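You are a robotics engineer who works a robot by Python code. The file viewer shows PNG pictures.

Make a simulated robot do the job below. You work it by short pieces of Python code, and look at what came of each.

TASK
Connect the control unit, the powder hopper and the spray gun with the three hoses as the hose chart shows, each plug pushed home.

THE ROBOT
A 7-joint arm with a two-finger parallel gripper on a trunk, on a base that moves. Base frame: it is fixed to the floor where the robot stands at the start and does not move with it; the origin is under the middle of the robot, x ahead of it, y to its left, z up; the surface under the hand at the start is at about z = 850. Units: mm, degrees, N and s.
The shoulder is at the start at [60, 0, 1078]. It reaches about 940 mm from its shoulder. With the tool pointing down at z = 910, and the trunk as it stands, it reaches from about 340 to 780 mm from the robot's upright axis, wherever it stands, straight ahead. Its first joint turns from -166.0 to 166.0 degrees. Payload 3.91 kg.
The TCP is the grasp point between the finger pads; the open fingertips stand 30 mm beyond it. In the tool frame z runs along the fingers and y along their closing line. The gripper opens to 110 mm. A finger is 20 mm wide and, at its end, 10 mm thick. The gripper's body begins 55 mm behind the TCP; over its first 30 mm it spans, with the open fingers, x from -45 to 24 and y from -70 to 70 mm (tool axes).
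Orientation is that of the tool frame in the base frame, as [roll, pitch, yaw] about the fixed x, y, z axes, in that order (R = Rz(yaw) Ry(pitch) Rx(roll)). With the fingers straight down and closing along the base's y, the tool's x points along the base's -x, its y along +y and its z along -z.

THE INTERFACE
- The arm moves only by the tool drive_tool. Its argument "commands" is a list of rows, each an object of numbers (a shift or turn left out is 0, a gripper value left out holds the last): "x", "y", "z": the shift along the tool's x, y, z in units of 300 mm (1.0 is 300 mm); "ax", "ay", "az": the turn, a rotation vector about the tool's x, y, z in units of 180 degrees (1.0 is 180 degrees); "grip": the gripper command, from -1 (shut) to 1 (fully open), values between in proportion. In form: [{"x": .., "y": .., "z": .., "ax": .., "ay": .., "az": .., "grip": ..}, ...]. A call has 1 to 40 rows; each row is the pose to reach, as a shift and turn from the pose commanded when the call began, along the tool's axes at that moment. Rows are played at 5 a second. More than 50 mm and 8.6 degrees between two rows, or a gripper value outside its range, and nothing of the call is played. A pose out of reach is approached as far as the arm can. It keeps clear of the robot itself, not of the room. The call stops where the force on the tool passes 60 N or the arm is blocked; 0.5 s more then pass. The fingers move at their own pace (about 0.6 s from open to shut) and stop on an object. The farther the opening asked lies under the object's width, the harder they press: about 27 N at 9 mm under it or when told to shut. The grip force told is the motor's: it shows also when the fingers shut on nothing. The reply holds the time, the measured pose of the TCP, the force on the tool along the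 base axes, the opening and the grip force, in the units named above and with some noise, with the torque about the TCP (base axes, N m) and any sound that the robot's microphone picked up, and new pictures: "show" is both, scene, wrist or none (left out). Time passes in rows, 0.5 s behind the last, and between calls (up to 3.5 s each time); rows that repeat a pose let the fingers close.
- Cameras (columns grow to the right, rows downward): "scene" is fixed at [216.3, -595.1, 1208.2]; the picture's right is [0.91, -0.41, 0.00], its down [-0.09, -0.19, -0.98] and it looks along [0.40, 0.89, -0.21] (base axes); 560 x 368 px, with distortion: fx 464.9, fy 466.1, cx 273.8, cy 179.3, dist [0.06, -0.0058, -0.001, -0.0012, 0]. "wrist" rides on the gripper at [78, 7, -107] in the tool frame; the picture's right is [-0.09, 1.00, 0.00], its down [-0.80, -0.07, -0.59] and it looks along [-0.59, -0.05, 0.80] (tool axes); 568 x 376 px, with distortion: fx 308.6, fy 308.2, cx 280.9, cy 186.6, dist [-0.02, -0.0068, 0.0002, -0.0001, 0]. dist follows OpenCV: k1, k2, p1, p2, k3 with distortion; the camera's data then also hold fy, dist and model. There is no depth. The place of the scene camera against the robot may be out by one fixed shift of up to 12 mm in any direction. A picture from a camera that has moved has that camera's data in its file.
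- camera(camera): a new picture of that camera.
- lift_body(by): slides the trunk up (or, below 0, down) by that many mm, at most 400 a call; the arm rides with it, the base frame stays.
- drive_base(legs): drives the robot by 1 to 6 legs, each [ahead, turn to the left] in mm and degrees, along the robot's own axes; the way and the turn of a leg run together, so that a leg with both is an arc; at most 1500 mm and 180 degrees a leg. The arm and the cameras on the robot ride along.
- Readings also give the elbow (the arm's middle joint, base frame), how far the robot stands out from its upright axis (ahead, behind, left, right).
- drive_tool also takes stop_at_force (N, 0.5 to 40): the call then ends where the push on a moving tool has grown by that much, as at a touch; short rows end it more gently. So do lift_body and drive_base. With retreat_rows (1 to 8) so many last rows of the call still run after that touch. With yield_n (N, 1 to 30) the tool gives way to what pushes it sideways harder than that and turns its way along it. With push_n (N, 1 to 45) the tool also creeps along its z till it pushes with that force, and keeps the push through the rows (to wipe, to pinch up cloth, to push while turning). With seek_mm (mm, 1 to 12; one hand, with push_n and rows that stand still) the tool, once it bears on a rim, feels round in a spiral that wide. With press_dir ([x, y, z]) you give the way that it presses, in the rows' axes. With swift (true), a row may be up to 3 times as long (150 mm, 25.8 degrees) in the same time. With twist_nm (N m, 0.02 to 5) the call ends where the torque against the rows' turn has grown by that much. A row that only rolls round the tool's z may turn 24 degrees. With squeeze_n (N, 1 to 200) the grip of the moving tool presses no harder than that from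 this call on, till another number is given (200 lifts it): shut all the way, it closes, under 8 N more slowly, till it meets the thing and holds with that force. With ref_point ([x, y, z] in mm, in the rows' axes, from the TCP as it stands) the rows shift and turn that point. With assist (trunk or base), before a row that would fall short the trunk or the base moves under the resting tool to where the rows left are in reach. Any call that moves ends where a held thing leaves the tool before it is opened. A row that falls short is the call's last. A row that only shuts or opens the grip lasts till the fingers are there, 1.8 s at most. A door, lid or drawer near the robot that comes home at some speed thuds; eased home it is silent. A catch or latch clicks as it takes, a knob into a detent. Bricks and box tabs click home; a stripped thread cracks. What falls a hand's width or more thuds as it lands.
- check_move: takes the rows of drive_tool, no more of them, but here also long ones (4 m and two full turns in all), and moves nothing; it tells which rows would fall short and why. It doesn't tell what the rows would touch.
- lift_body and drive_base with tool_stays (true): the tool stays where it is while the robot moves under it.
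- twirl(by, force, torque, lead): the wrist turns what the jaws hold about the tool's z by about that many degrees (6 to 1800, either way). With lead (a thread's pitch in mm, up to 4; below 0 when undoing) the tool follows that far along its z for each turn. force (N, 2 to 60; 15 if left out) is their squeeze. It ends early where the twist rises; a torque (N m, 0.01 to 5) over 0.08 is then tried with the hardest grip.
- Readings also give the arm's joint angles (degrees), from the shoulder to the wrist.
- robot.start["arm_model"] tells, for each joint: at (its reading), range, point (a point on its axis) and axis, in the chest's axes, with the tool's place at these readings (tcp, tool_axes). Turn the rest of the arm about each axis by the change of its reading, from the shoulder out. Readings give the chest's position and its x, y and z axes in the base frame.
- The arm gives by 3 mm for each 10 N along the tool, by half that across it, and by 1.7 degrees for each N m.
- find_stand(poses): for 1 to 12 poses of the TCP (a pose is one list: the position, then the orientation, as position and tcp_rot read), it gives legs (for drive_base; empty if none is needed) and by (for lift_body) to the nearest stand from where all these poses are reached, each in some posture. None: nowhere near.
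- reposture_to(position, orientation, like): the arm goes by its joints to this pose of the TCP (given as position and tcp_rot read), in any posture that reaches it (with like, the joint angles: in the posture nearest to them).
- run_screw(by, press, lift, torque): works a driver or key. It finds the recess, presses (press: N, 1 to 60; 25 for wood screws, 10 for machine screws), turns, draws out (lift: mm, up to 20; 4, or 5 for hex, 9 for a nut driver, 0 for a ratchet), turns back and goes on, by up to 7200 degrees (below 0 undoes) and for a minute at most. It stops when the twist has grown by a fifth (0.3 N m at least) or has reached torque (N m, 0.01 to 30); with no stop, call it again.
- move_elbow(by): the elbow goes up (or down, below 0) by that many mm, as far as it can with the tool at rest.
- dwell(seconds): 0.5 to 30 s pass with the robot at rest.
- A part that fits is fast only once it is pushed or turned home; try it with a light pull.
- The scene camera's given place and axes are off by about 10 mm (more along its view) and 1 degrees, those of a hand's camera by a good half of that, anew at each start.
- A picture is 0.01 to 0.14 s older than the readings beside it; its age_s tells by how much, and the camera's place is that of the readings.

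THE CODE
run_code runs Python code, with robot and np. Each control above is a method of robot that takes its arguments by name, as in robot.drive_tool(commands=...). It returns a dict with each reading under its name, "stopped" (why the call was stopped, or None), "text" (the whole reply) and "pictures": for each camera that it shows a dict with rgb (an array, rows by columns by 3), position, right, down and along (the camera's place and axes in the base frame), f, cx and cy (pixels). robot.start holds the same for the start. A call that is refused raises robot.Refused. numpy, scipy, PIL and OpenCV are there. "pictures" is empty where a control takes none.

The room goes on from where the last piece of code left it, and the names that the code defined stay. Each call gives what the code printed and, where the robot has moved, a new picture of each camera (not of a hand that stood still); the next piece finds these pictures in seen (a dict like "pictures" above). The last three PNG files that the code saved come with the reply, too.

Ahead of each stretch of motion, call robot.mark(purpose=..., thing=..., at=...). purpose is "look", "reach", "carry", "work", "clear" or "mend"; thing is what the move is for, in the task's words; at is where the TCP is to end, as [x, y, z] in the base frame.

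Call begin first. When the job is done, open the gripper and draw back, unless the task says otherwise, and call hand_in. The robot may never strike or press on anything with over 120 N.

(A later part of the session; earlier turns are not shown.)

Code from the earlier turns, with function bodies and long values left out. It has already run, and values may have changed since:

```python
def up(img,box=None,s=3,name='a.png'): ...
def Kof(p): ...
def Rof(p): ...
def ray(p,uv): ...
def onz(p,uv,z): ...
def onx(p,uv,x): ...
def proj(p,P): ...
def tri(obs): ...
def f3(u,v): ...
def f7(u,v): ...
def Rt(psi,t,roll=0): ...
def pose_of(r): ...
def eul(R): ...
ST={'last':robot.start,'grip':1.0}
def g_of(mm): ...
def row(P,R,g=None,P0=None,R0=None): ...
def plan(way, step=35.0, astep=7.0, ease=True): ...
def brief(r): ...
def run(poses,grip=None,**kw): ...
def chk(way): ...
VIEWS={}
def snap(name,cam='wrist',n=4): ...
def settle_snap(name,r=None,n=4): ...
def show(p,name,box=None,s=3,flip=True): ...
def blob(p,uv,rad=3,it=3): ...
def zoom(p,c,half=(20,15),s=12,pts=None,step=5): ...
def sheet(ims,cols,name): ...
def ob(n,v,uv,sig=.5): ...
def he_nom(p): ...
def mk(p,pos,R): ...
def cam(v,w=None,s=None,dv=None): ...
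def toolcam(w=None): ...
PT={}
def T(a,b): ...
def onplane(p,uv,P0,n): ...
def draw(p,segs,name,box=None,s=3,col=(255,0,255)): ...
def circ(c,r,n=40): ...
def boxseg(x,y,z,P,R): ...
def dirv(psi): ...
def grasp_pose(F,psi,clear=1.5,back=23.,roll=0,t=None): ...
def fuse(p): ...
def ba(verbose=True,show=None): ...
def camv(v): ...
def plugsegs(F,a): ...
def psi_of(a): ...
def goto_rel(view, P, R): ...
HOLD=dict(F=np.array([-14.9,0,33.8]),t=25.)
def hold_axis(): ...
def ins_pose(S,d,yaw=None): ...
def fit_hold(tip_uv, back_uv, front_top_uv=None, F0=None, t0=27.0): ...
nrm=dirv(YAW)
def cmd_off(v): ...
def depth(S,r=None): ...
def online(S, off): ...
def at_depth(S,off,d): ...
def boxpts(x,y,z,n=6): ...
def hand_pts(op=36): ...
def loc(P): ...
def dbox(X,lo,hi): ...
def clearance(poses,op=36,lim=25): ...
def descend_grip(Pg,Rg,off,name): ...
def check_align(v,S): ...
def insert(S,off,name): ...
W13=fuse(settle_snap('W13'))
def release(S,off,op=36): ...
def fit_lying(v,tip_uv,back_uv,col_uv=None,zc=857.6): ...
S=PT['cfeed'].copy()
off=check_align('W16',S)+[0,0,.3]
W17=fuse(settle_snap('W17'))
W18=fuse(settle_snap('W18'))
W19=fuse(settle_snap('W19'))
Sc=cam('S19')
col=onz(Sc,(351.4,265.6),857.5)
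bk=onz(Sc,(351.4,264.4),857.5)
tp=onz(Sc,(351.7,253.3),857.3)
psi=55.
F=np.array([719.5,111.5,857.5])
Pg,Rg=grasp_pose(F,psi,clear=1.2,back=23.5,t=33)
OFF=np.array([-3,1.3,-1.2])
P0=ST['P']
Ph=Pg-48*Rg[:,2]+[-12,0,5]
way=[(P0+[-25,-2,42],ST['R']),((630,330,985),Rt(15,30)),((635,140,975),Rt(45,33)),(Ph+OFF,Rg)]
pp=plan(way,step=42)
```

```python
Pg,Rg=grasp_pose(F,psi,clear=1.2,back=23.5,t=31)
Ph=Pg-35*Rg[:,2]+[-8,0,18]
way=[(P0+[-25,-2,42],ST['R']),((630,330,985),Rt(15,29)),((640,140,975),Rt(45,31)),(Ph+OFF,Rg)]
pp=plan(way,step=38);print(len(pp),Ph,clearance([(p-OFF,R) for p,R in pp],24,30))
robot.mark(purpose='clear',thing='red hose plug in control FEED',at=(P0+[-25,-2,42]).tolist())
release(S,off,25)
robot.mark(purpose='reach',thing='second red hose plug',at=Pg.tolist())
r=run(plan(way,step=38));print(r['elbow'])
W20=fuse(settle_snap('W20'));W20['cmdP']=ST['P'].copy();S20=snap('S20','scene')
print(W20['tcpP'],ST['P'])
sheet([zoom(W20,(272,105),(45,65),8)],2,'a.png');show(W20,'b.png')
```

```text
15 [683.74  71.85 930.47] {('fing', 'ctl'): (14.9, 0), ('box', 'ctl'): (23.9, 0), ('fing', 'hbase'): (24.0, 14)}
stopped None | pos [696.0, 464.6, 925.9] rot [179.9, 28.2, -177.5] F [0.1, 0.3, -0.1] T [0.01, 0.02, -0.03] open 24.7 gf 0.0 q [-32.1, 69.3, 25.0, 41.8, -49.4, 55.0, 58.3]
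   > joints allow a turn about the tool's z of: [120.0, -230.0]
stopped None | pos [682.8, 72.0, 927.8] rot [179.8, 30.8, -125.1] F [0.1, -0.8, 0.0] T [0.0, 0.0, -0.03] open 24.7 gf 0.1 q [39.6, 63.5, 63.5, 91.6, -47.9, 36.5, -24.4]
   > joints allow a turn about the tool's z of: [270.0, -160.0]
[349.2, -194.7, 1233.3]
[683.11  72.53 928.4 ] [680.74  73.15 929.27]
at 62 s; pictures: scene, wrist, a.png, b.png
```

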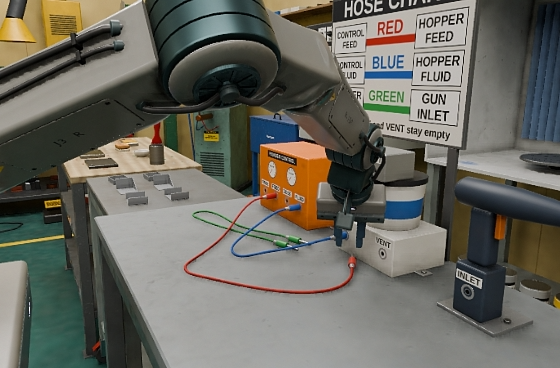

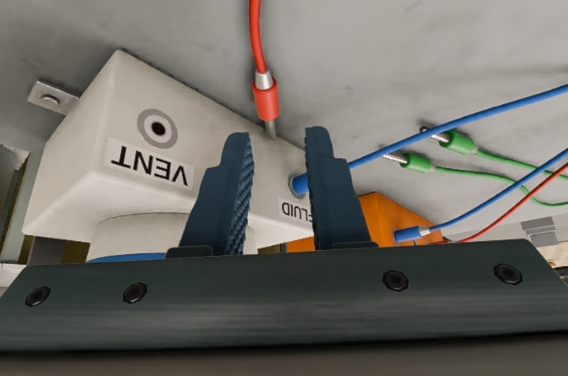

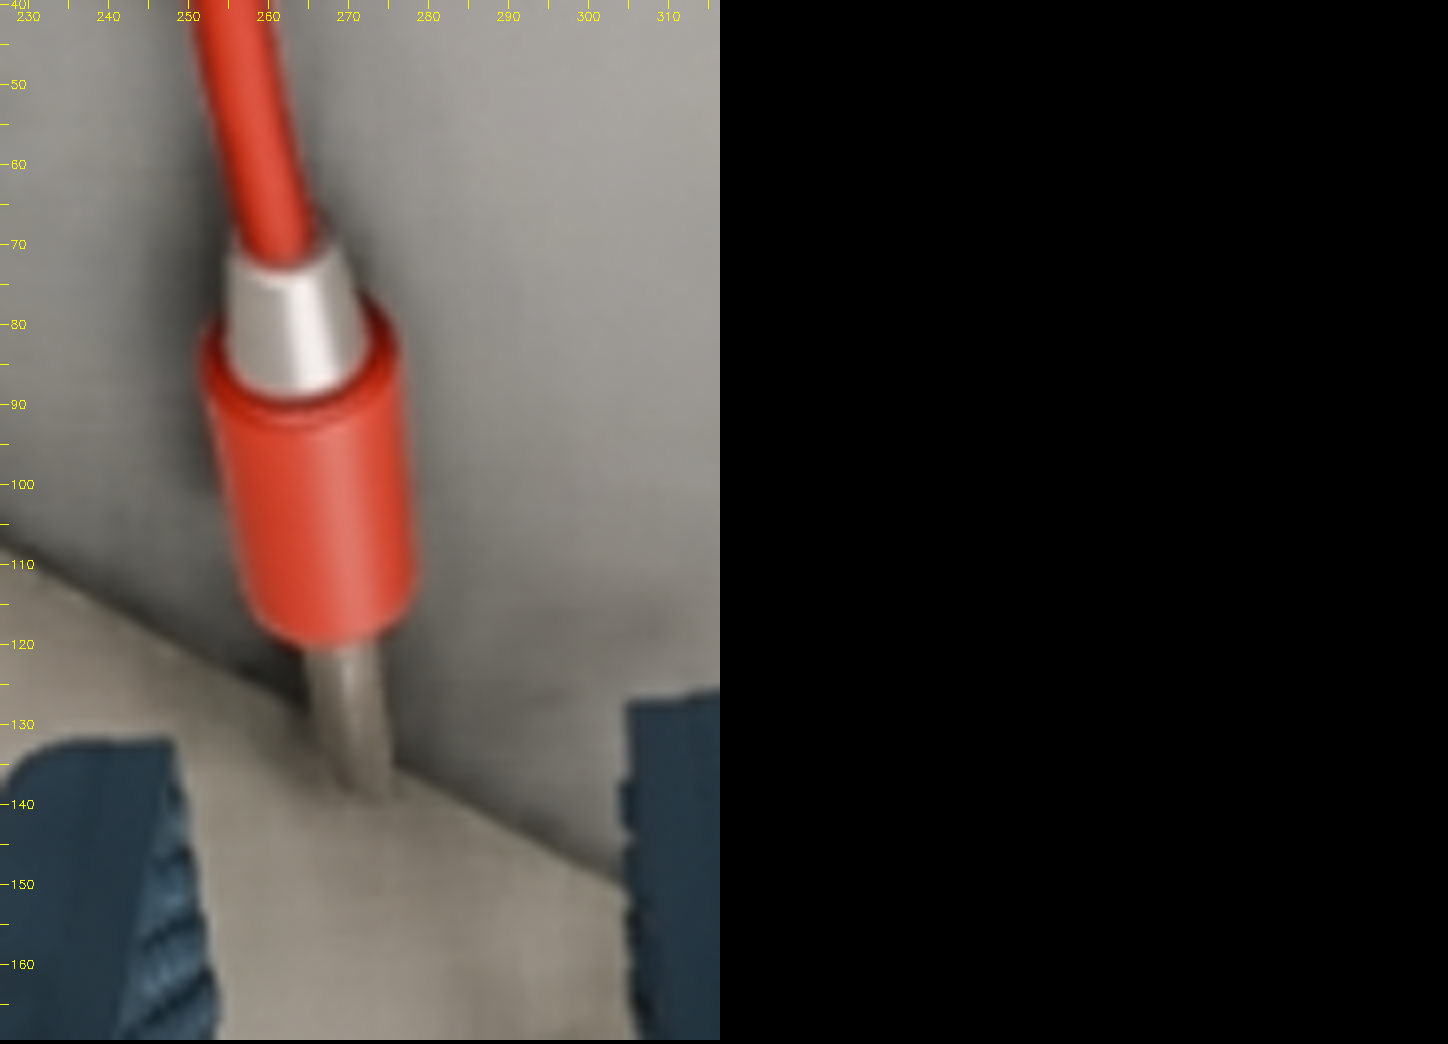

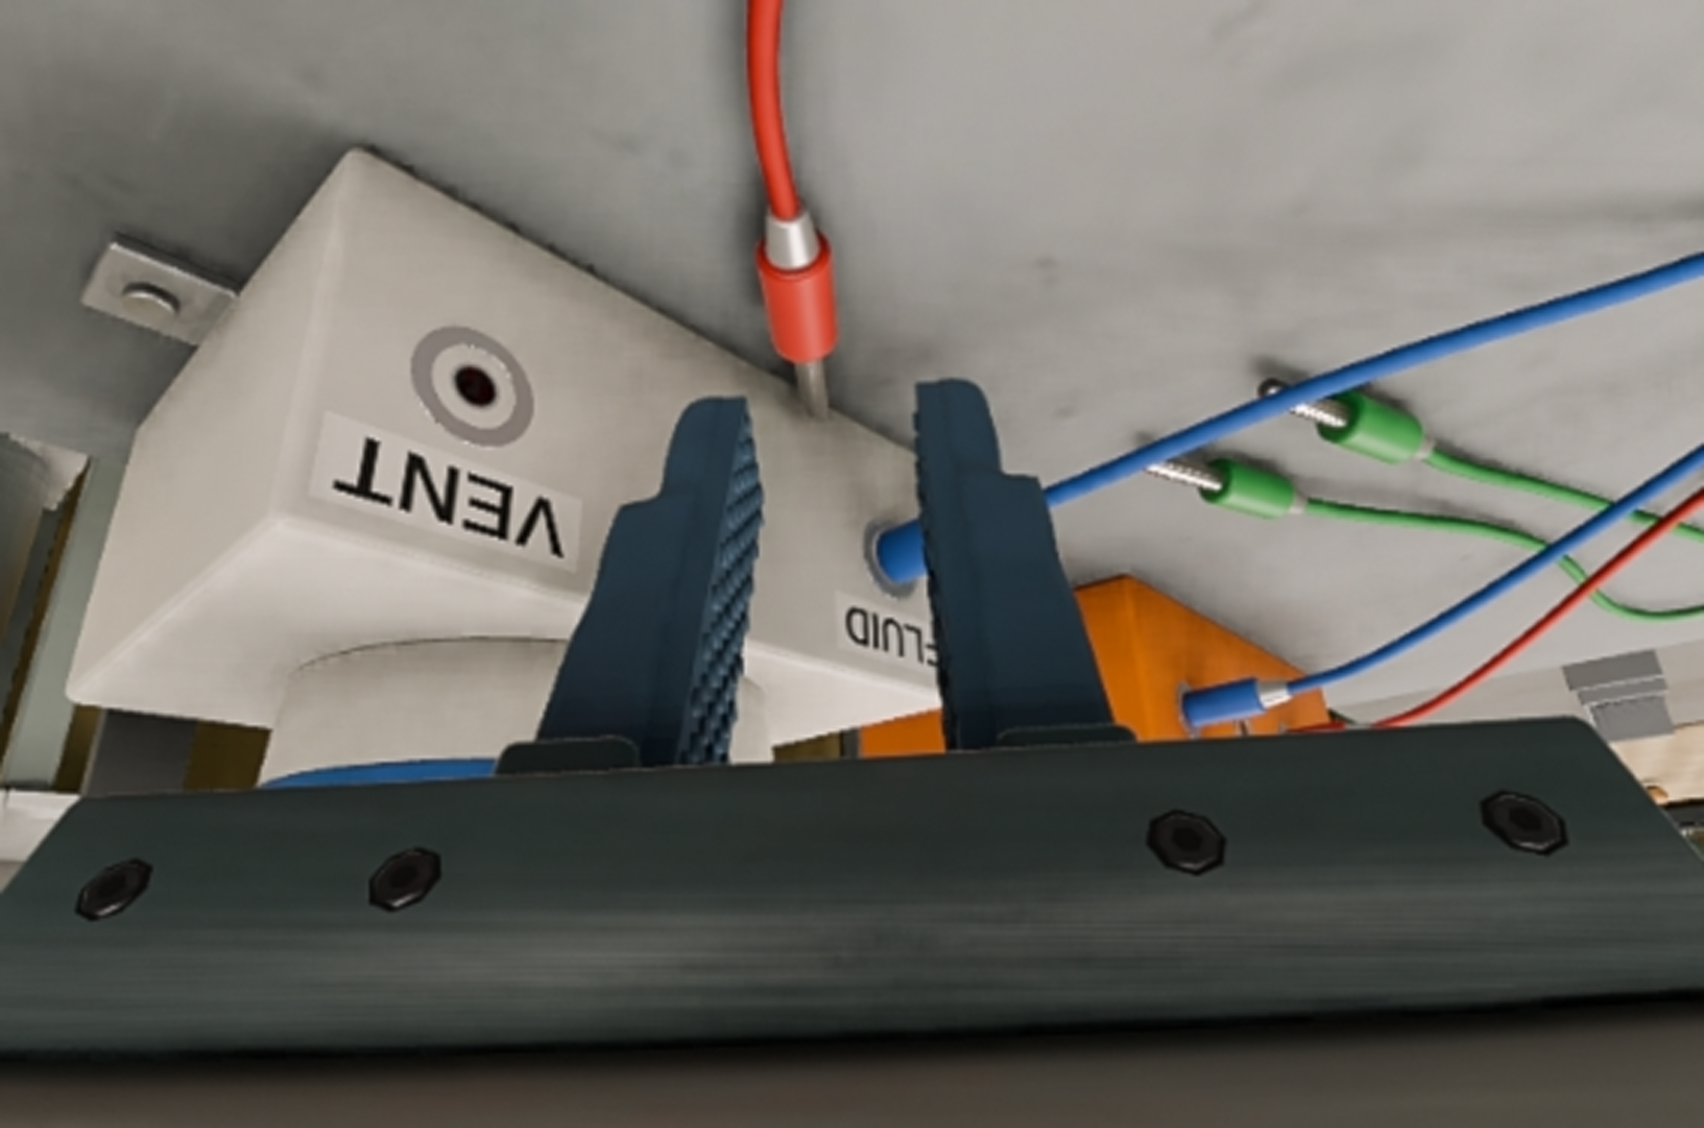

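```python
ob('vent','W20',blob(W20,f3(475,386),10),.4);ob('hopR','W20',f3(355,146),1.5)
ba(False,show=['vent','W20','hfeed','hout','hopR'])
F,a=fit_lying('W20',(271.6,137),(264,83),(261.8,69.3))
psi=psi_of(a);Pg,Rg=grasp_pose(F,psi,clear=1.2,back=23.5,t=31)
off=cmd_off('W20');print(off,Pg,'tip',loc(F+30*a))
print(clearance([(p-off,R) for p,R in plan([(Pg+off,Rg)],step=12)],25,20))
draw(camv('W20'),plugsegs(F,a),'a.png',(230,50,320,160),9)
```

```text
cost 27.6 w [-4.2   1.8   6.69  0.26 -0.4  -0.08] [0.39 0.3  0.56 0.09 0.12 0.09] s [ 6.63  9.69 -5.68 -0.64  0.22 -0.92] f [ 9.54  1.   29.74]
vent [740.33  48.54 887.96] [0.54 0.47 0.63]
hfeed [ 737.47  128.38 1035.86] [0.93 0.61 0.7 ]
hout [ 739.4    80.51 1035.49] [0.9  0.6  0.72]
hopR [743.43  23.52 851.06] [1.13 0.71 1.14]
W20 {'vent': [-0.0, 0.0], 'hopR': [-0.5, 0.2]} [ 0.24 -0.14  0.24 -0.   -0.03 -0.01]
lying [717.87 108.58 857.58  53.28  -0.14] cost 0.42
[-2.61  0.75  0.62] [699.71  84.23 882.47] tip [[ -1.74 -27.82 857.51]]
{('fing', 'hbase'): (7.0, 6), ('fing', 'table'): (1.2, 6), ('rail', 'hbase'): (15.4, 6)}
at 62 s; pictures: a.png
```

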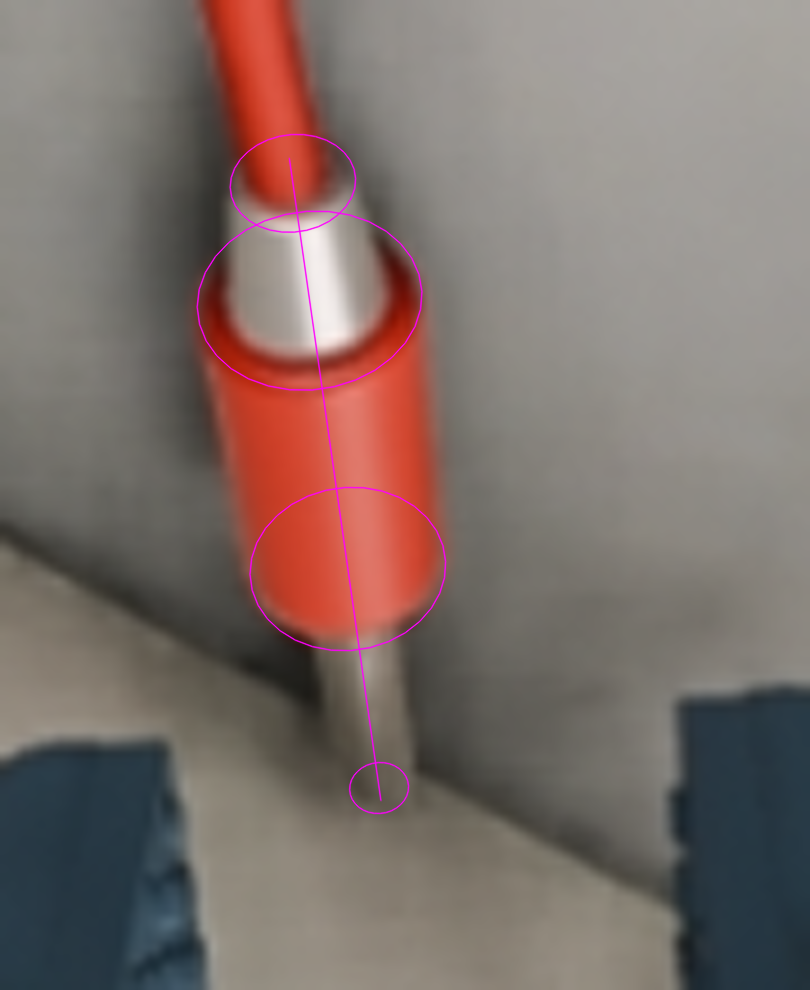

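```python
def descend_grip(Pg,Rg,off,name,via=None):
    w=([] if via is None else [(via+off,Rg)])+[(Pg+off,Rg)]
    r=run(plan(w,step=12),stop_at_force=4)
    if r['stopped'] is not None:
        print('TOUCH');return None
    r=run([(ST['P'],ST['R'])],grip=[-1.])
    W=fuse(settle_snap(name));W['cmdP']=ST['P'].copy();print(W['tcpP'])
    return W
off[2]=0.1
W21=descend_grip(Pg,Rg,off,'W21',via=Pg-6*dirv(psi)+[0,0,18])
if W21 is not None:
    P,R=W21['tcpP'],W21['tcpR'];F0=R.T@(F-P);a0=R.T@a;t0=np.degrees(np.arctan2(a0[2],-a0[0]));print(F0,t0)
    sheet([zoom(W21,(278,160),(35,50),11)],1,'a.png')
```

```text
stopped None | pos [699.9, 84.4, 883.4] rot [179.8, 30.9, -126.8] F [0.2, 0.1, 0.9] T [-0.03, 0.02, -0.03] open 24.7 gf 0.1 q [35.2, 67.6, 59.5, 88.2, -51.1, 33.2, -21.8]
   > joints allow a turn about the tool's z of: [270.0, -160.0]
stopped None | pos [700.0, 84.6, 883.2] rot [179.8, 30.9, -126.8] F [0.1, -0.5, -0.2] T [-0.02, 0.01, 0.02] open 12.6 gf 26.8 q [35.2, 67.6, 59.4, 88.2, -51.1, 33.2, -21.7]
   > mean force: [-0.04, -0.13, 0.17]
   > joints allow a turn about the tool's z of: [270.0, -160.0]
[700.21  84.86 883.72]
[-11.91  -0.09  37.63] 31.104128927791248
at 65 s; pictures: scene, wrist, a.png
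```

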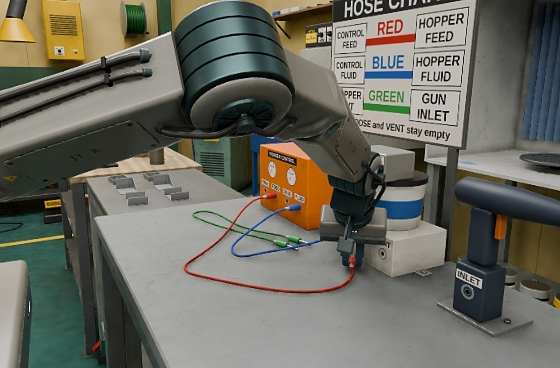

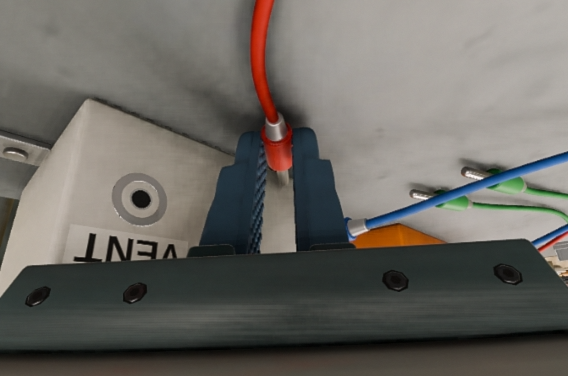

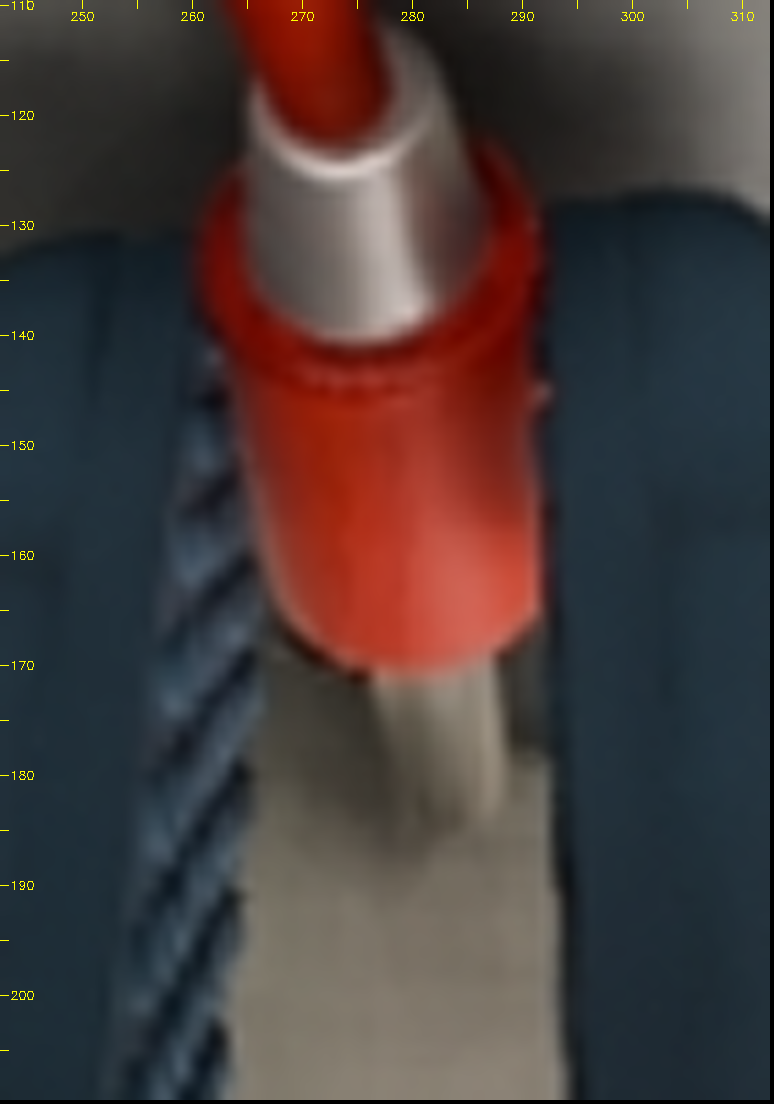

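```python
F0[1]=0
x=fit_hold((283.4,182),(276,132),F0=F0,t0=t0-.3);HOLD.update(F=x[:3]+np.array([0,30*np.radians(x[4]),0]),t=x[3])
S=PT['hfeed'].copy();OFF=np.array([-2.6,1.,-.6])
Pi,Ri=ins_pose(S,22);P0=ST['P']
way=[(P0+[-24,-6,24],Rt(50,31)),((640,105,990),Rt(22,31)),(Pi+OFF,Ri)]
pp=plan(way,step=28);print(len(pp),clearance([(p-OFF,R) for p,R in pp]+[ins_pose(S,-30)],13));chk(pp+[(ins_pose(S,-35)[0]+OFF,Ri)])
print([loc(p-OFF+R@(HOLD['F']+30*hold_axis()))[0].round().tolist() for p,R in pp])
robot.mark(purpose='carry',thing='red hose plug to hopper FEED',at=ins_pose(S,0)[0].tolist())
r=run(pp);print(r['elbow'])
W22=fuse(settle_snap('W22'));W22['cmdP']=ST['P'].copy();S22=snap('S22','scene')
print(W22['tcpP'],ST['P'])
P,R=W22['tcpP'],W22['tcpR']
a1=draw(cam('W22'),plugsegs(P+R@HOLD['F'],R@hold_axis()),None,(240,110,330,240),8)
sheet([a1,zoom(W22,(285,175),(45,65),8)],2,'b.png');show(S22,'a.png')
print(proj(cam('W22'),[S,PT['hout']]))
```

```text
hold [-12.17  -0.13  37.74  31.53  -0.72] cost 0.3362604248715903
11 {('fing', 'hbase'): (18.1, 0), ('fing', 'table'): (7.4, 0), ('rail', 'hbase'): (24.7, 0), ('fing', 'head'): (6.1, 11)}
every row is in reach
[[-8.0, -31.0, 862.0], [-20.0, -35.0, 875.0], [-28.0, -38.0, 893.0], [-34.0, -38.0, 911.0], [-38.0, -36.0, 930.0], [-40.0, -34.0, 949.0], [-39.0, -33.0, 969.0], [-35.0, -33.0, 990.0], [-30.0, -33.0, 1013.0], [-25.0, -32.0, 1029.0], [-22.0, -32.0, 1036.0]]
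stopped None | pos [655.0, 125.8, 1061.3] rot [180.0, 31.5, -177.8] F [0.5, 0.2, 0.6] T [0.0, 0.0, -0.03] open 12.5 gf 26.9 q [10.4, 28.0, 32.2, 100.1, -44.1, 30.9, 46.2]
   > joints allow a turn about the tool's z of: [210.0, -230.0]
[265.7, -18.5, 1395.7]
[ 655.81  125.33 1062.36] [ 652.8   126.8  1061.06]
[[286.28 192.88]
 [217.21 197.04]]
at 68 s; pictures: scene, wrist, b.png, a.png
```

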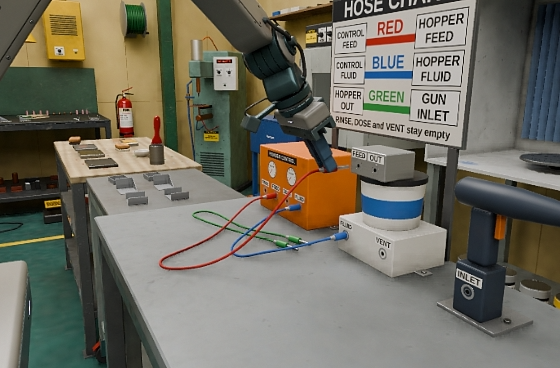

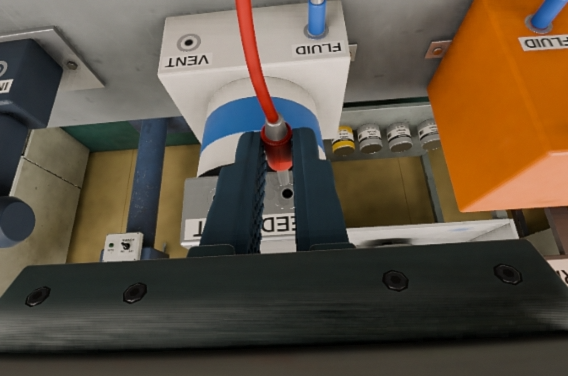

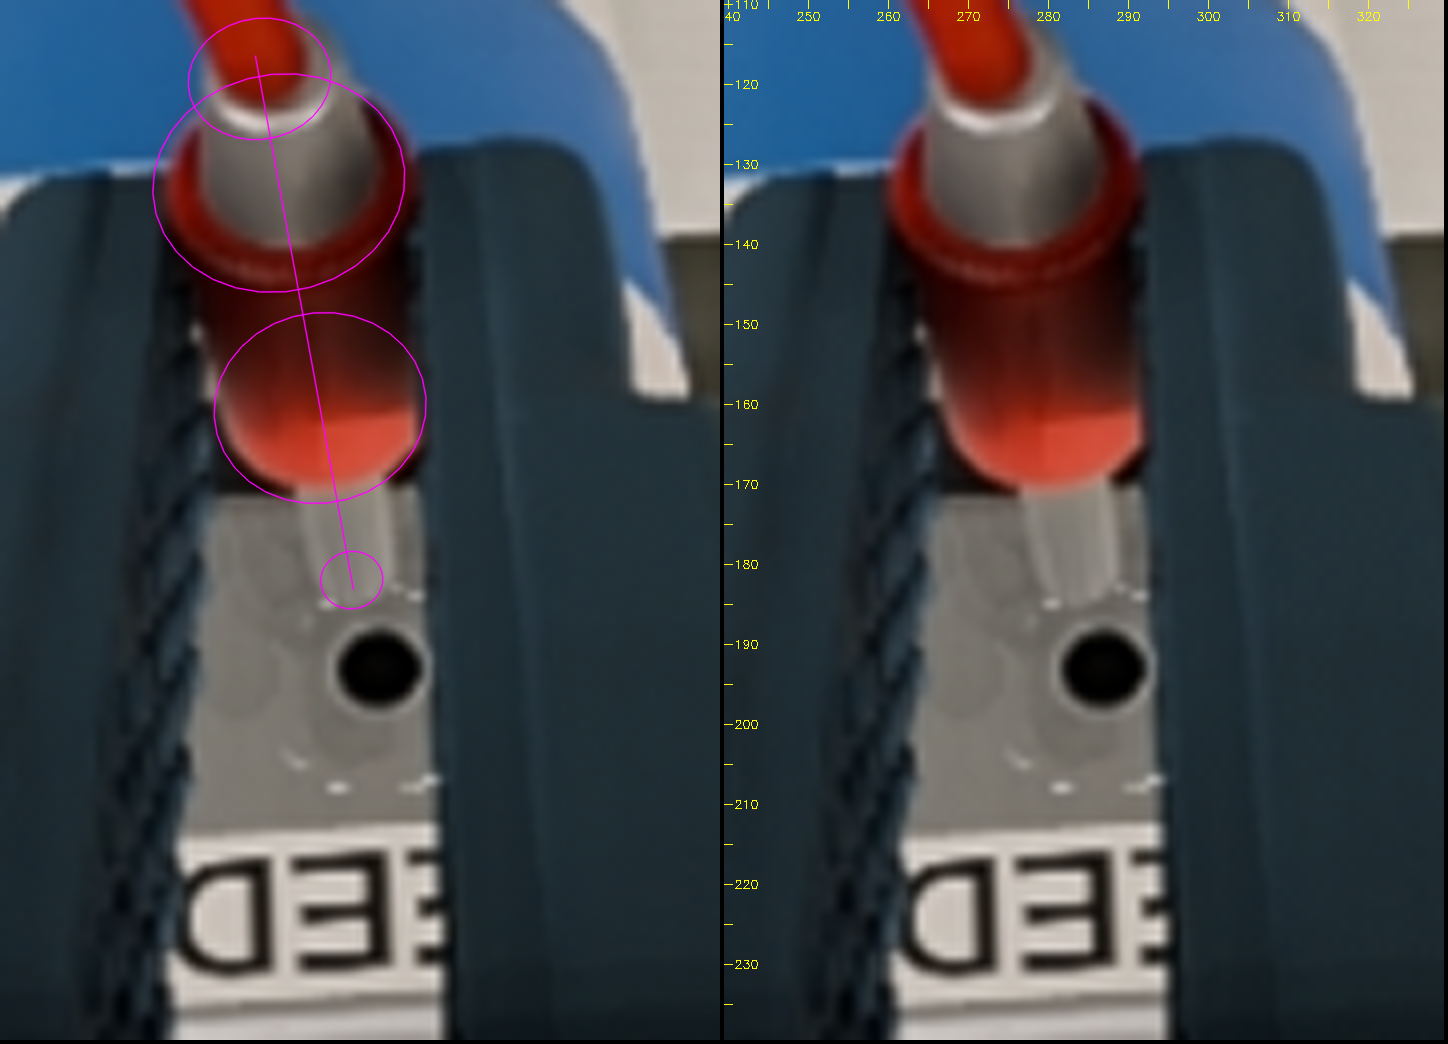

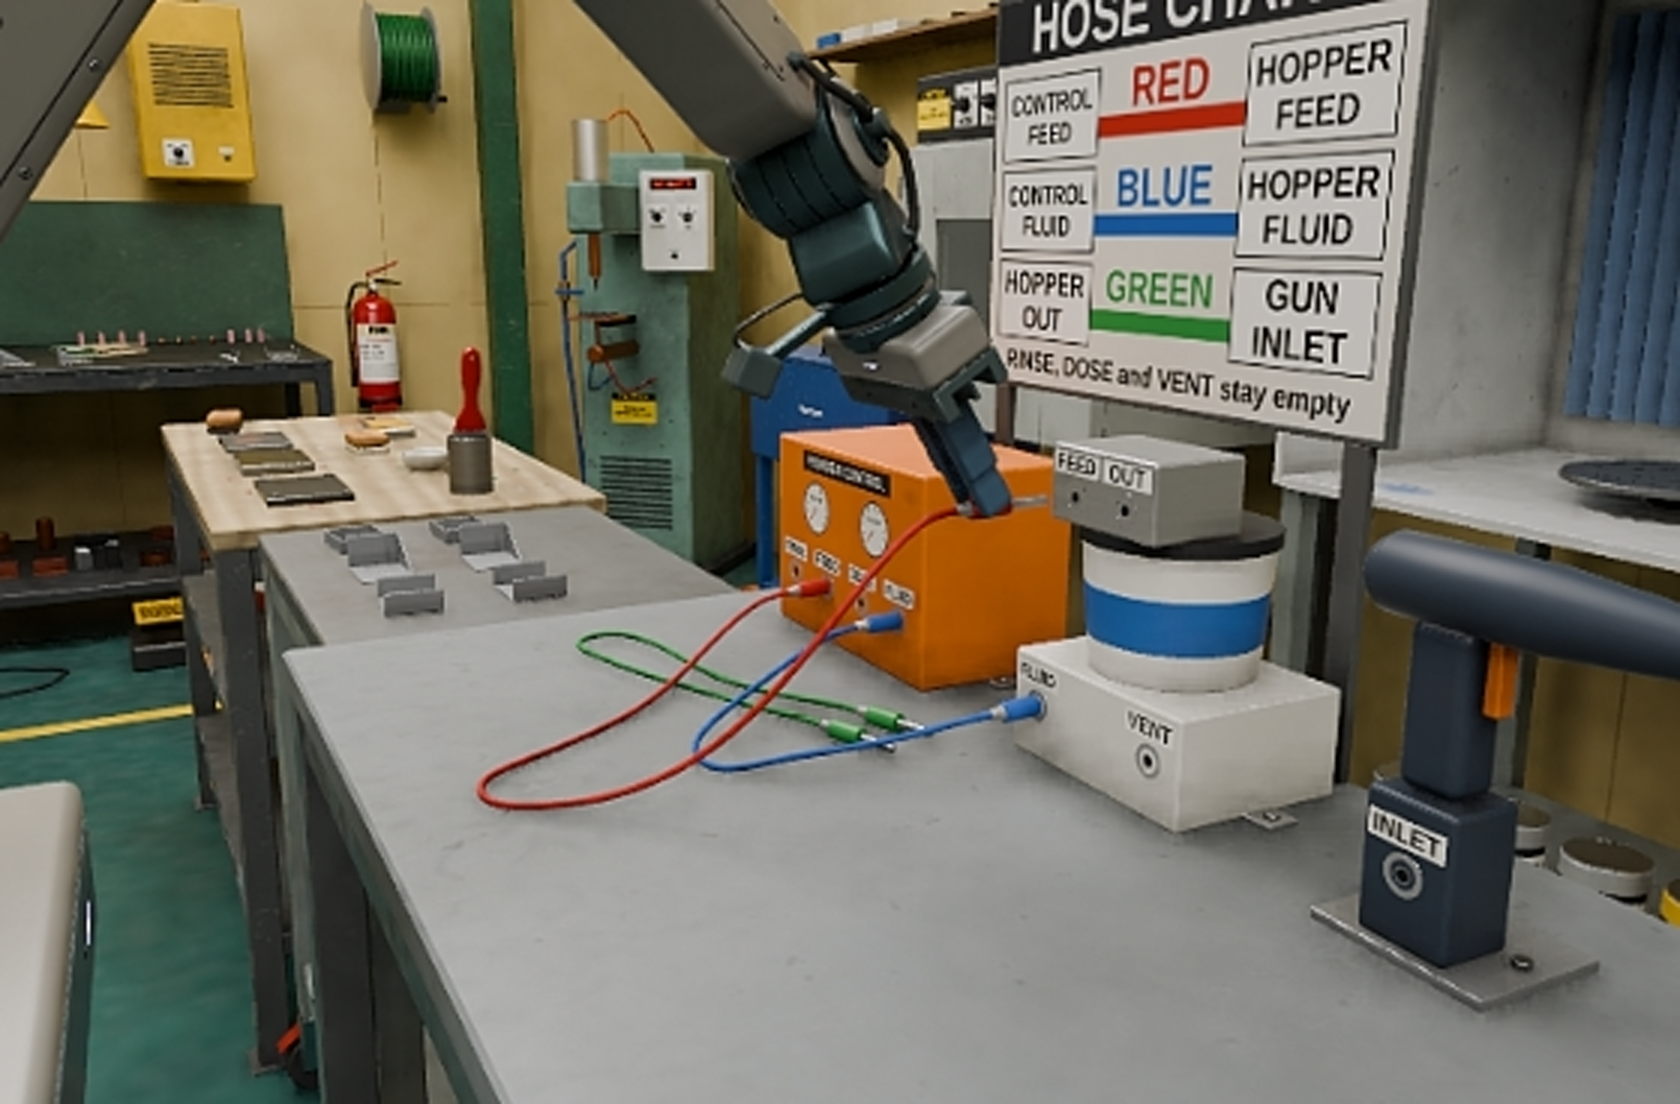

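```python
for n,uv,rad in [('hfeed',(286.8,193),7),('vent',(189,43),4)]:
    b=blob(W22,uv,rad);ob(n,'W22',b,.25);print(n,b)
ba(False,show=['hfeed','hout','vent','W22'])
def insert(S,off,name,dmax=36.5):
    d0=float((ST['P']-off+ST['R']@(HOLD['F']+30*hold_axis())-S)@nrm)
    ds=[d for d in (-20,-15,-10,-6,-3,0,3,6,9,12) if d>d0+2]
    r=run([at_depth(S,off,d) for d in ds],stop_at_force=7)
    print('tip rel socket',depth(S))
    if r['stopped'] is not None:
        online(S,off);return False
    r=run([at_depth(S,off,d) for d in (15,18,21,24,27,30,32.5,34.5,dmax)],stop_at_force=24)
    print('tip rel socket',depth(S))
    if r['stopped'] is not None:
        online(S,off);return False
    VIEWS[name+'p']=fuse(settle_snap(name+'p'))
    if 'snap' not in r['text']: return False
    f=-np.dot(r['ft_force'],nrm);dn=dmax-f/2.3;print('push',f,'neutral',dn);ST['dn']=dn
    r=run([at_depth(S,off,d) for d in ((dmax+dn)/2,dn,dn-2.4,dn-2.4,dn-2.4)])
    print('tip rel socket',depth(S))
    return True
S=PT['hfeed'].copy();off=check_align('W22',S)+[0,0,.1];print(off,cmd_off('W22'))
robot.mark(purpose='work',thing='red hose plug into hopper FEED',at=ins_pose(S,-30)[0].tolist())
ok=insert(S,off,'W23');print(ok)
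W23=fuse(settle_snap('W23'));S23=snap('S23','scene',8)
sheet([zoom(W23,(283,165),(45,50),8),zoom(S23,(290,243),(35,25),12)],2,'a.png');show(S23,'b.png')
```

```text
hfeed (np.float64(286.95), np.float64(193.15))
vent (np.float64(188.24), np.float64(42.15))
cost 28.0 w [-4.22  1.79  6.64  0.26 -0.38 -0.09] [0.38 0.3  0.54 0.09 0.11 0.08] s [ 6.73  9.56 -5.7  -0.63  0.22 -0.91] f [ 9.54  1.   29.73]
vent [740.46  48.63 887.94] [0.52 0.43 0.62]
hfeed [ 737.49  128.46 1035.85] [0.9  0.44 0.64]
hout [ 739.46   80.59 1035.5 ] [0.9  0.57 0.7 ]
W22 {'vent': [-0.0, -0.0], 'hfeed': [0.0, 0.0]} [-0.2  -0.23 -0.05 -0.02  0.03 -0.03]
socket - tip (along, left, up) [21.84  0.89 -0.66]
[-2.81  1.8  -1.16] [-2.81  1.71 -1.25]
stopped None | pos [687.8, 128.2, 1063.0] rot [-179.8, 31.3, -177.9] F [-3.2, -2.1, 0.0] T [0.01, 0.06, -0.07] open 12.6 gf 26.9 q [10.1, 33.0, 33.4, 92.6, -45.0, 34.6, 44.3]
   > joints allow a turn about the tool's z of: [210.0, -230.0]
tip rel socket [10.34  0.86  1.11]
stopped None | pos [706.7, 128.6, 1062.7] rot [-179.7, 30.6, -177.9] F [-14.0, -2.9, -0.1] T [-0.1, 0.37, -0.07] open 12.6 gf 26.8 q [9.6, 36.3, 33.8, 87.1, -44.0, 37.7, 41.5]
   > joints allow a turn about the tool's z of: [200.0, -230.0]
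   > heard: snap
tip rel socket [28.92  0.45  0.08]
push 14.09894024060451 neutral 30.370025982345865
stopped None | pos [706.3, 128.5, 1062.3] rot [-179.8, 31.4, -178.0] F [2.1, -2.4, 0.2] T [-0.05, 0.02, -0.11] open 12.6 gf 27.0 q [9.3, 35.4, 33.1, 88.5, -44.7, 36.0, 42.7]
   > mean force: [2.1, -3.01, 0.27]
   > joints allow a turn about the tool's z of: [200.0, -230.0]
tip rel socket [28.88  0.36  0.51]
True
at 73 s; pictures: scene, wrist, a.png, b.png
```

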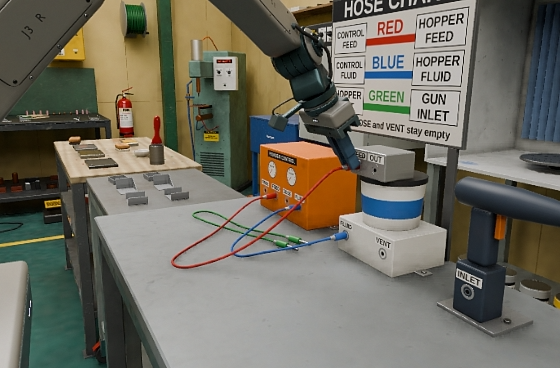

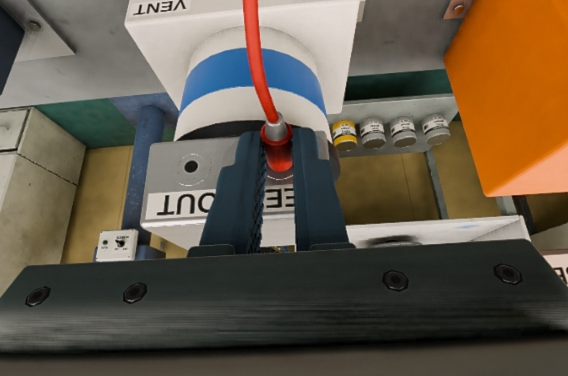

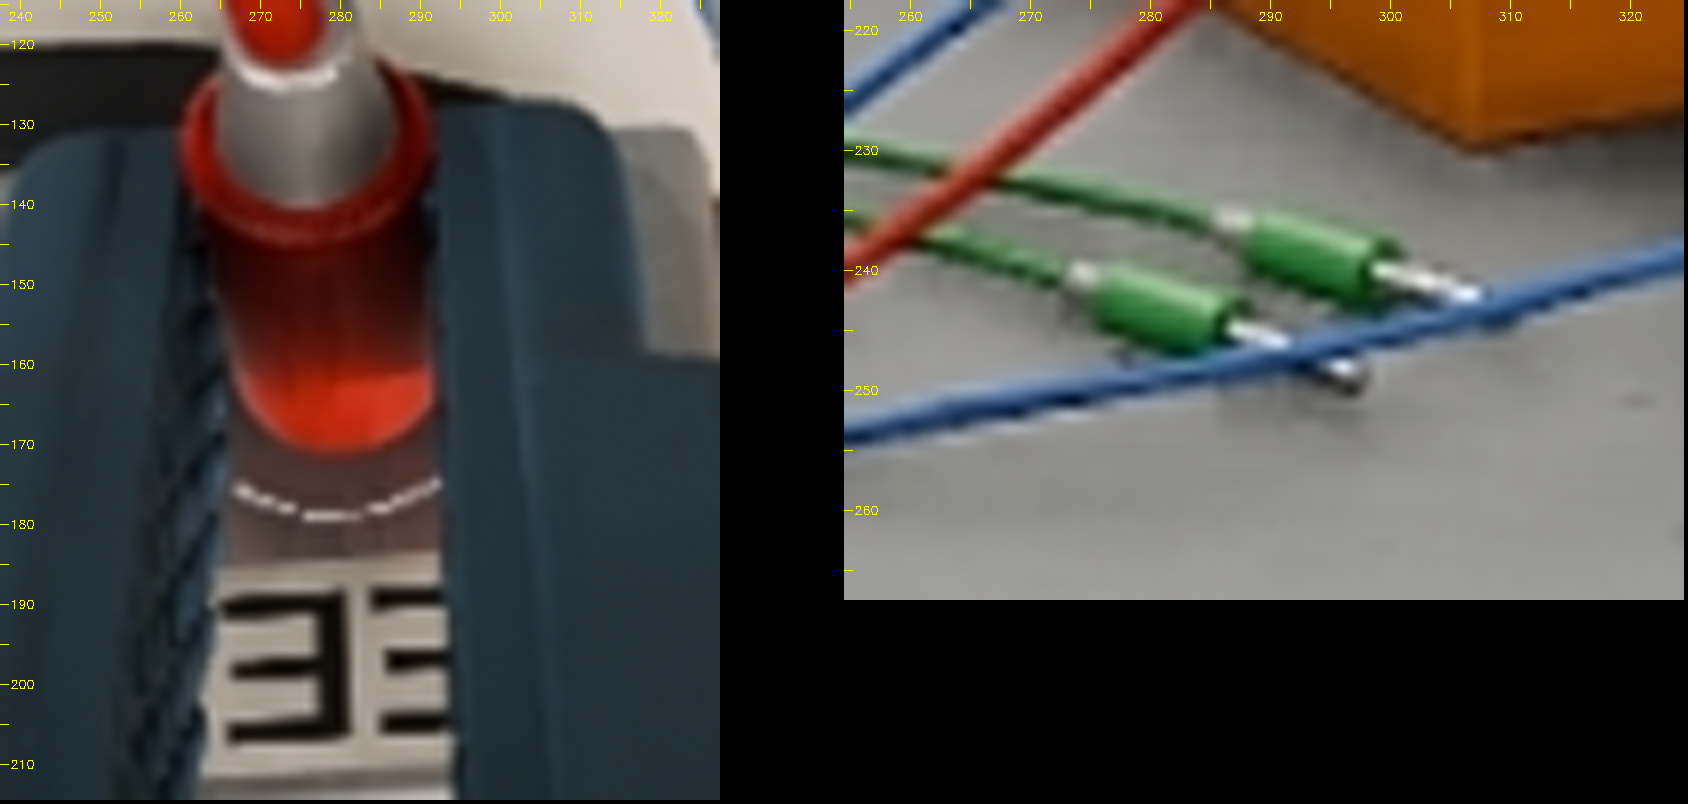

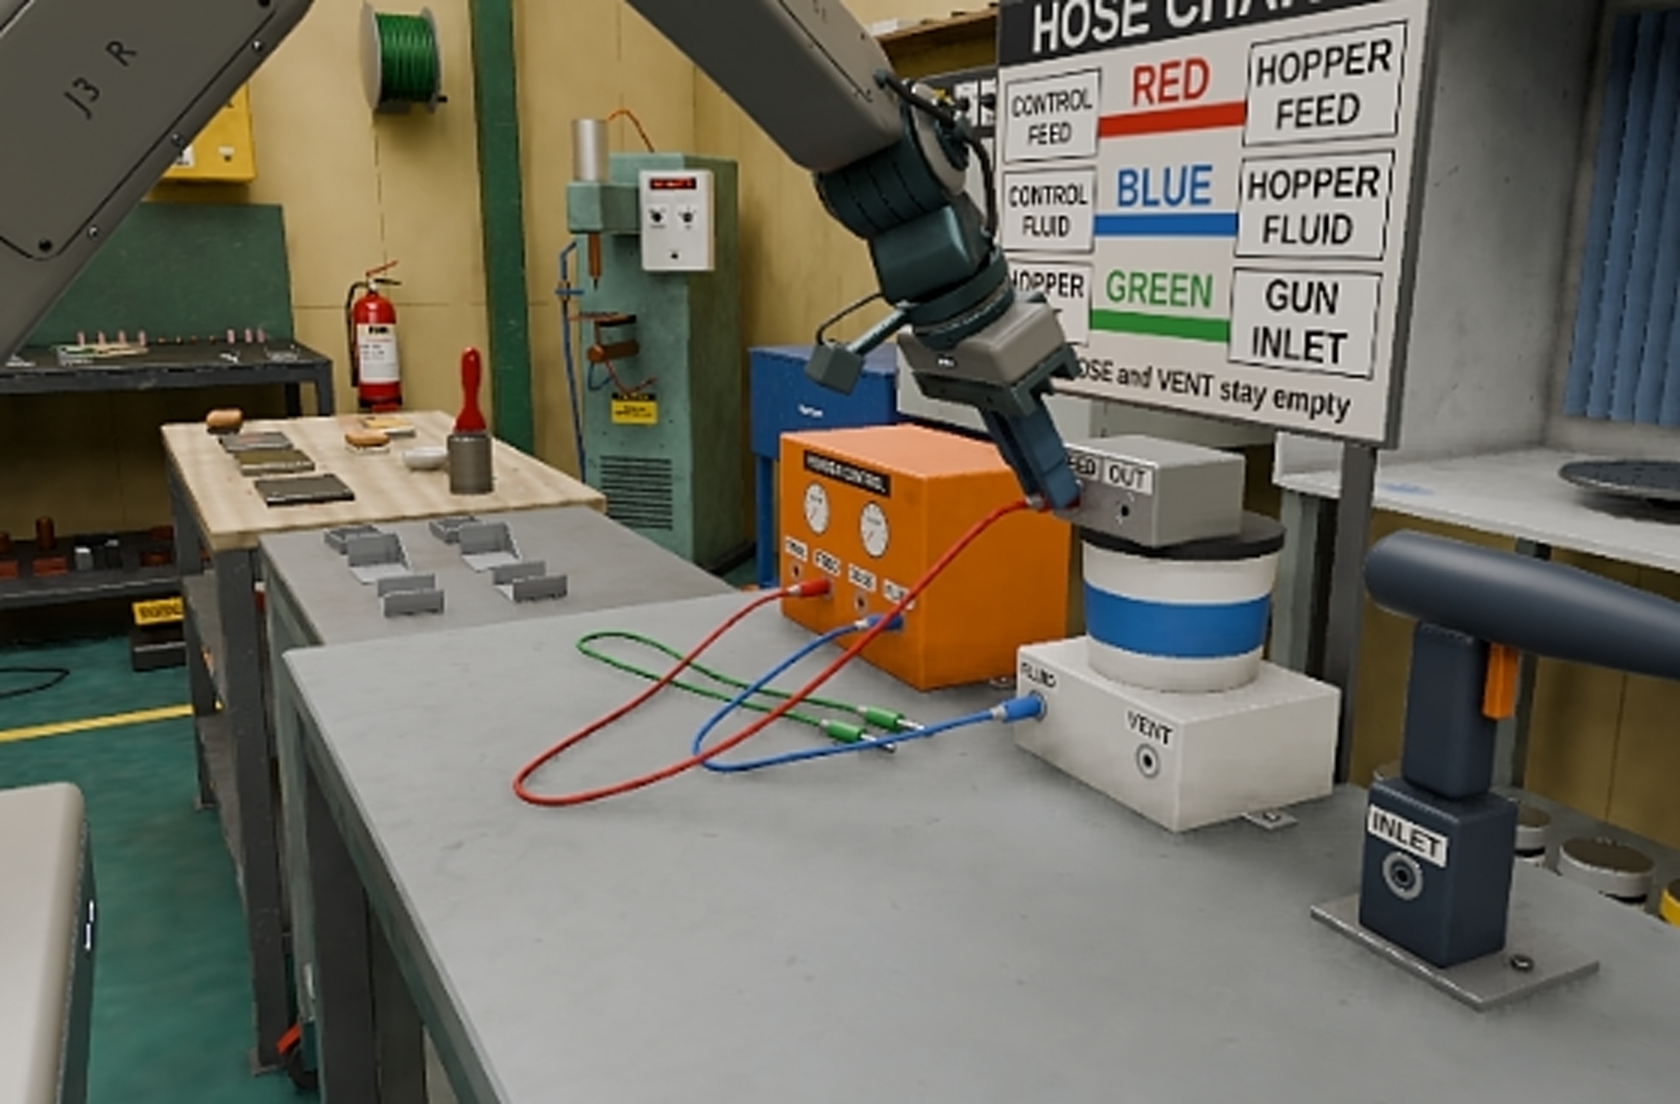

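```python
r=run([at_depth(S,off,d) for d in (26.3,26.3,26.3)]);print(depth(S));ST['dn']=29.2
W24=fuse(settle_snap('W24'))
sheet([zoom(VIEWS['W23p'],(283,165),(35,35),8),zoom(W24,(283,165),(35,35),8)],2,'a.png')
b=blob(W23,(191,166.5),8);ob('hout','W23',b,.25);print(b,proj(cam('W23'),PT['hout']))
Sc=cam('S23')
def ony(p,uv,y):
    o,d=ray(p,uv);return o+d*(y-o[1])/d[1]
for q in [(1000,513),(940,572),(880,628),(810,690),(745,738),(690,765),(600,793)]:
    print(q,[ony(Sc,f3(*q),y).round() for y in (100,125,150)],onz(Sc,f3(*q),853).round())
print('red on table',[onz(Sc,f3(*q),853).round().tolist() for q in [(545,802),(516,785),(560,750),(620,712),(680,668)]])
print('blue',[onz(Sc,f3(*q),853).round().tolist() for q in [(800,757),(730,769),(695,748),(720,712),(760,682)]])
g=np.array([onz(cam('S0'),f3(*q),853) for q in [(820,722),(760,707),(700,690),(630,668),(590,655),(579,643),(600,632),(640,638),(690,662),(730,682),(790,696),(857,708)]]);print(g.round().tolist(),np.linalg.norm(np.diff(g,axis=0),axis=1).sum())
# wrist rays to the red hose
cw=cam('W23')
for uv in [(262,95),(253,50),(250,5)]:
    o,d=ray(cw,uv);print(uv,[(o+d*s).round() for s in (100,130,160)])
```

```text
stopped None | pos [706.2, 128.5, 1062.3] rot [-179.9, 31.8, -177.9] F [6.4, -1.8, -0.2] T [-0.01, -0.1, -0.08] open 12.6 gf 27.1 q [9.3, 35.2, 32.9, 88.8, -44.8, 35.6, 43.0]
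   > mean force: [5.47, -1.85, -0.01]
   > joints allow a turn about the tool's z of: [200.0, -230.0]
[28.97  0.56  0.93]
(np.float64(190.7), np.float64(166.22)) [[191.1  164.76]]
(1000, 513) [array([ 664.,  100., 1037.]), array([ 680.,  125., 1031.]), array([ 696.,  150., 1025.])] [1154.  862.  853.]
(940, 572) [array([ 624.,  100., 1005.]), array([639., 125., 998.]), array([653., 150., 991.])] [934. 630. 853.]
(880, 628) [array([585., 100., 976.]), array([598., 125., 968.]), array([611., 150., 960.])] [782. 473. 853.]
(810, 690) [array([540., 100., 945.]), array([552., 125., 936.]), array([563., 150., 926.])] [654. 346. 853.]
(745, 738) [array([500., 100., 923.]), array([510., 125., 913.]), array([520., 150., 903.])] [569. 272. 853.]
(690, 765) [array([467., 100., 913.]), array([476., 125., 902.]), array([485., 150., 891.])] [518. 241. 853.]
(600, 793) [array([416., 100., 906.]), array([423., 125., 895.]), array([430., 150., 884.])] [450. 221. 853.]
red on table [[416.0, 222.0, 853.0], [406.0, 257.0, 853.0], [447.0, 305.0, 853.0], [507.0, 360.0, 853.0], [582.0, 440.0, 853.0]]
blue [[589.0, 223.0, 853.0], [539.0, 223.0, 853.0], [531.0, 269.0, 853.0], [573.0, 329.0, 853.0], [626.0, 380.0, 853.0]]
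[[631.0, 278.0, 853.0], [604.0, 326.0, 853.0], [577.0, 382.0, 853.0], [545.0, 458.0, 853.0], [526.0, 506.0, 853.0], [527.0, 543.0, 853.0], [553.0, 567.0, 853.0], [579.0, 535.0, 853.0], [595.0, 452.0, 853.0], [605.0, 390.0, 853.0], [634.0, 340.0, 853.0], [668.0, 294.0, 853.0]] 627.7807289095032
(262, 95) [array([ 670.,  126., 1048.]), array([ 693.,  124., 1029.]), array([ 716.,  122., 1011.])]
(253, 50) [array([ 661.,  124., 1038.]), array([ 682.,  122., 1017.]), array([702., 119., 995.])]
(250, 5) [array([ 652.,  124., 1031.]), array([ 670.,  122., 1007.]), array([688., 119., 983.])]
at 74 s; pictures: scene, wrist, a.png
```

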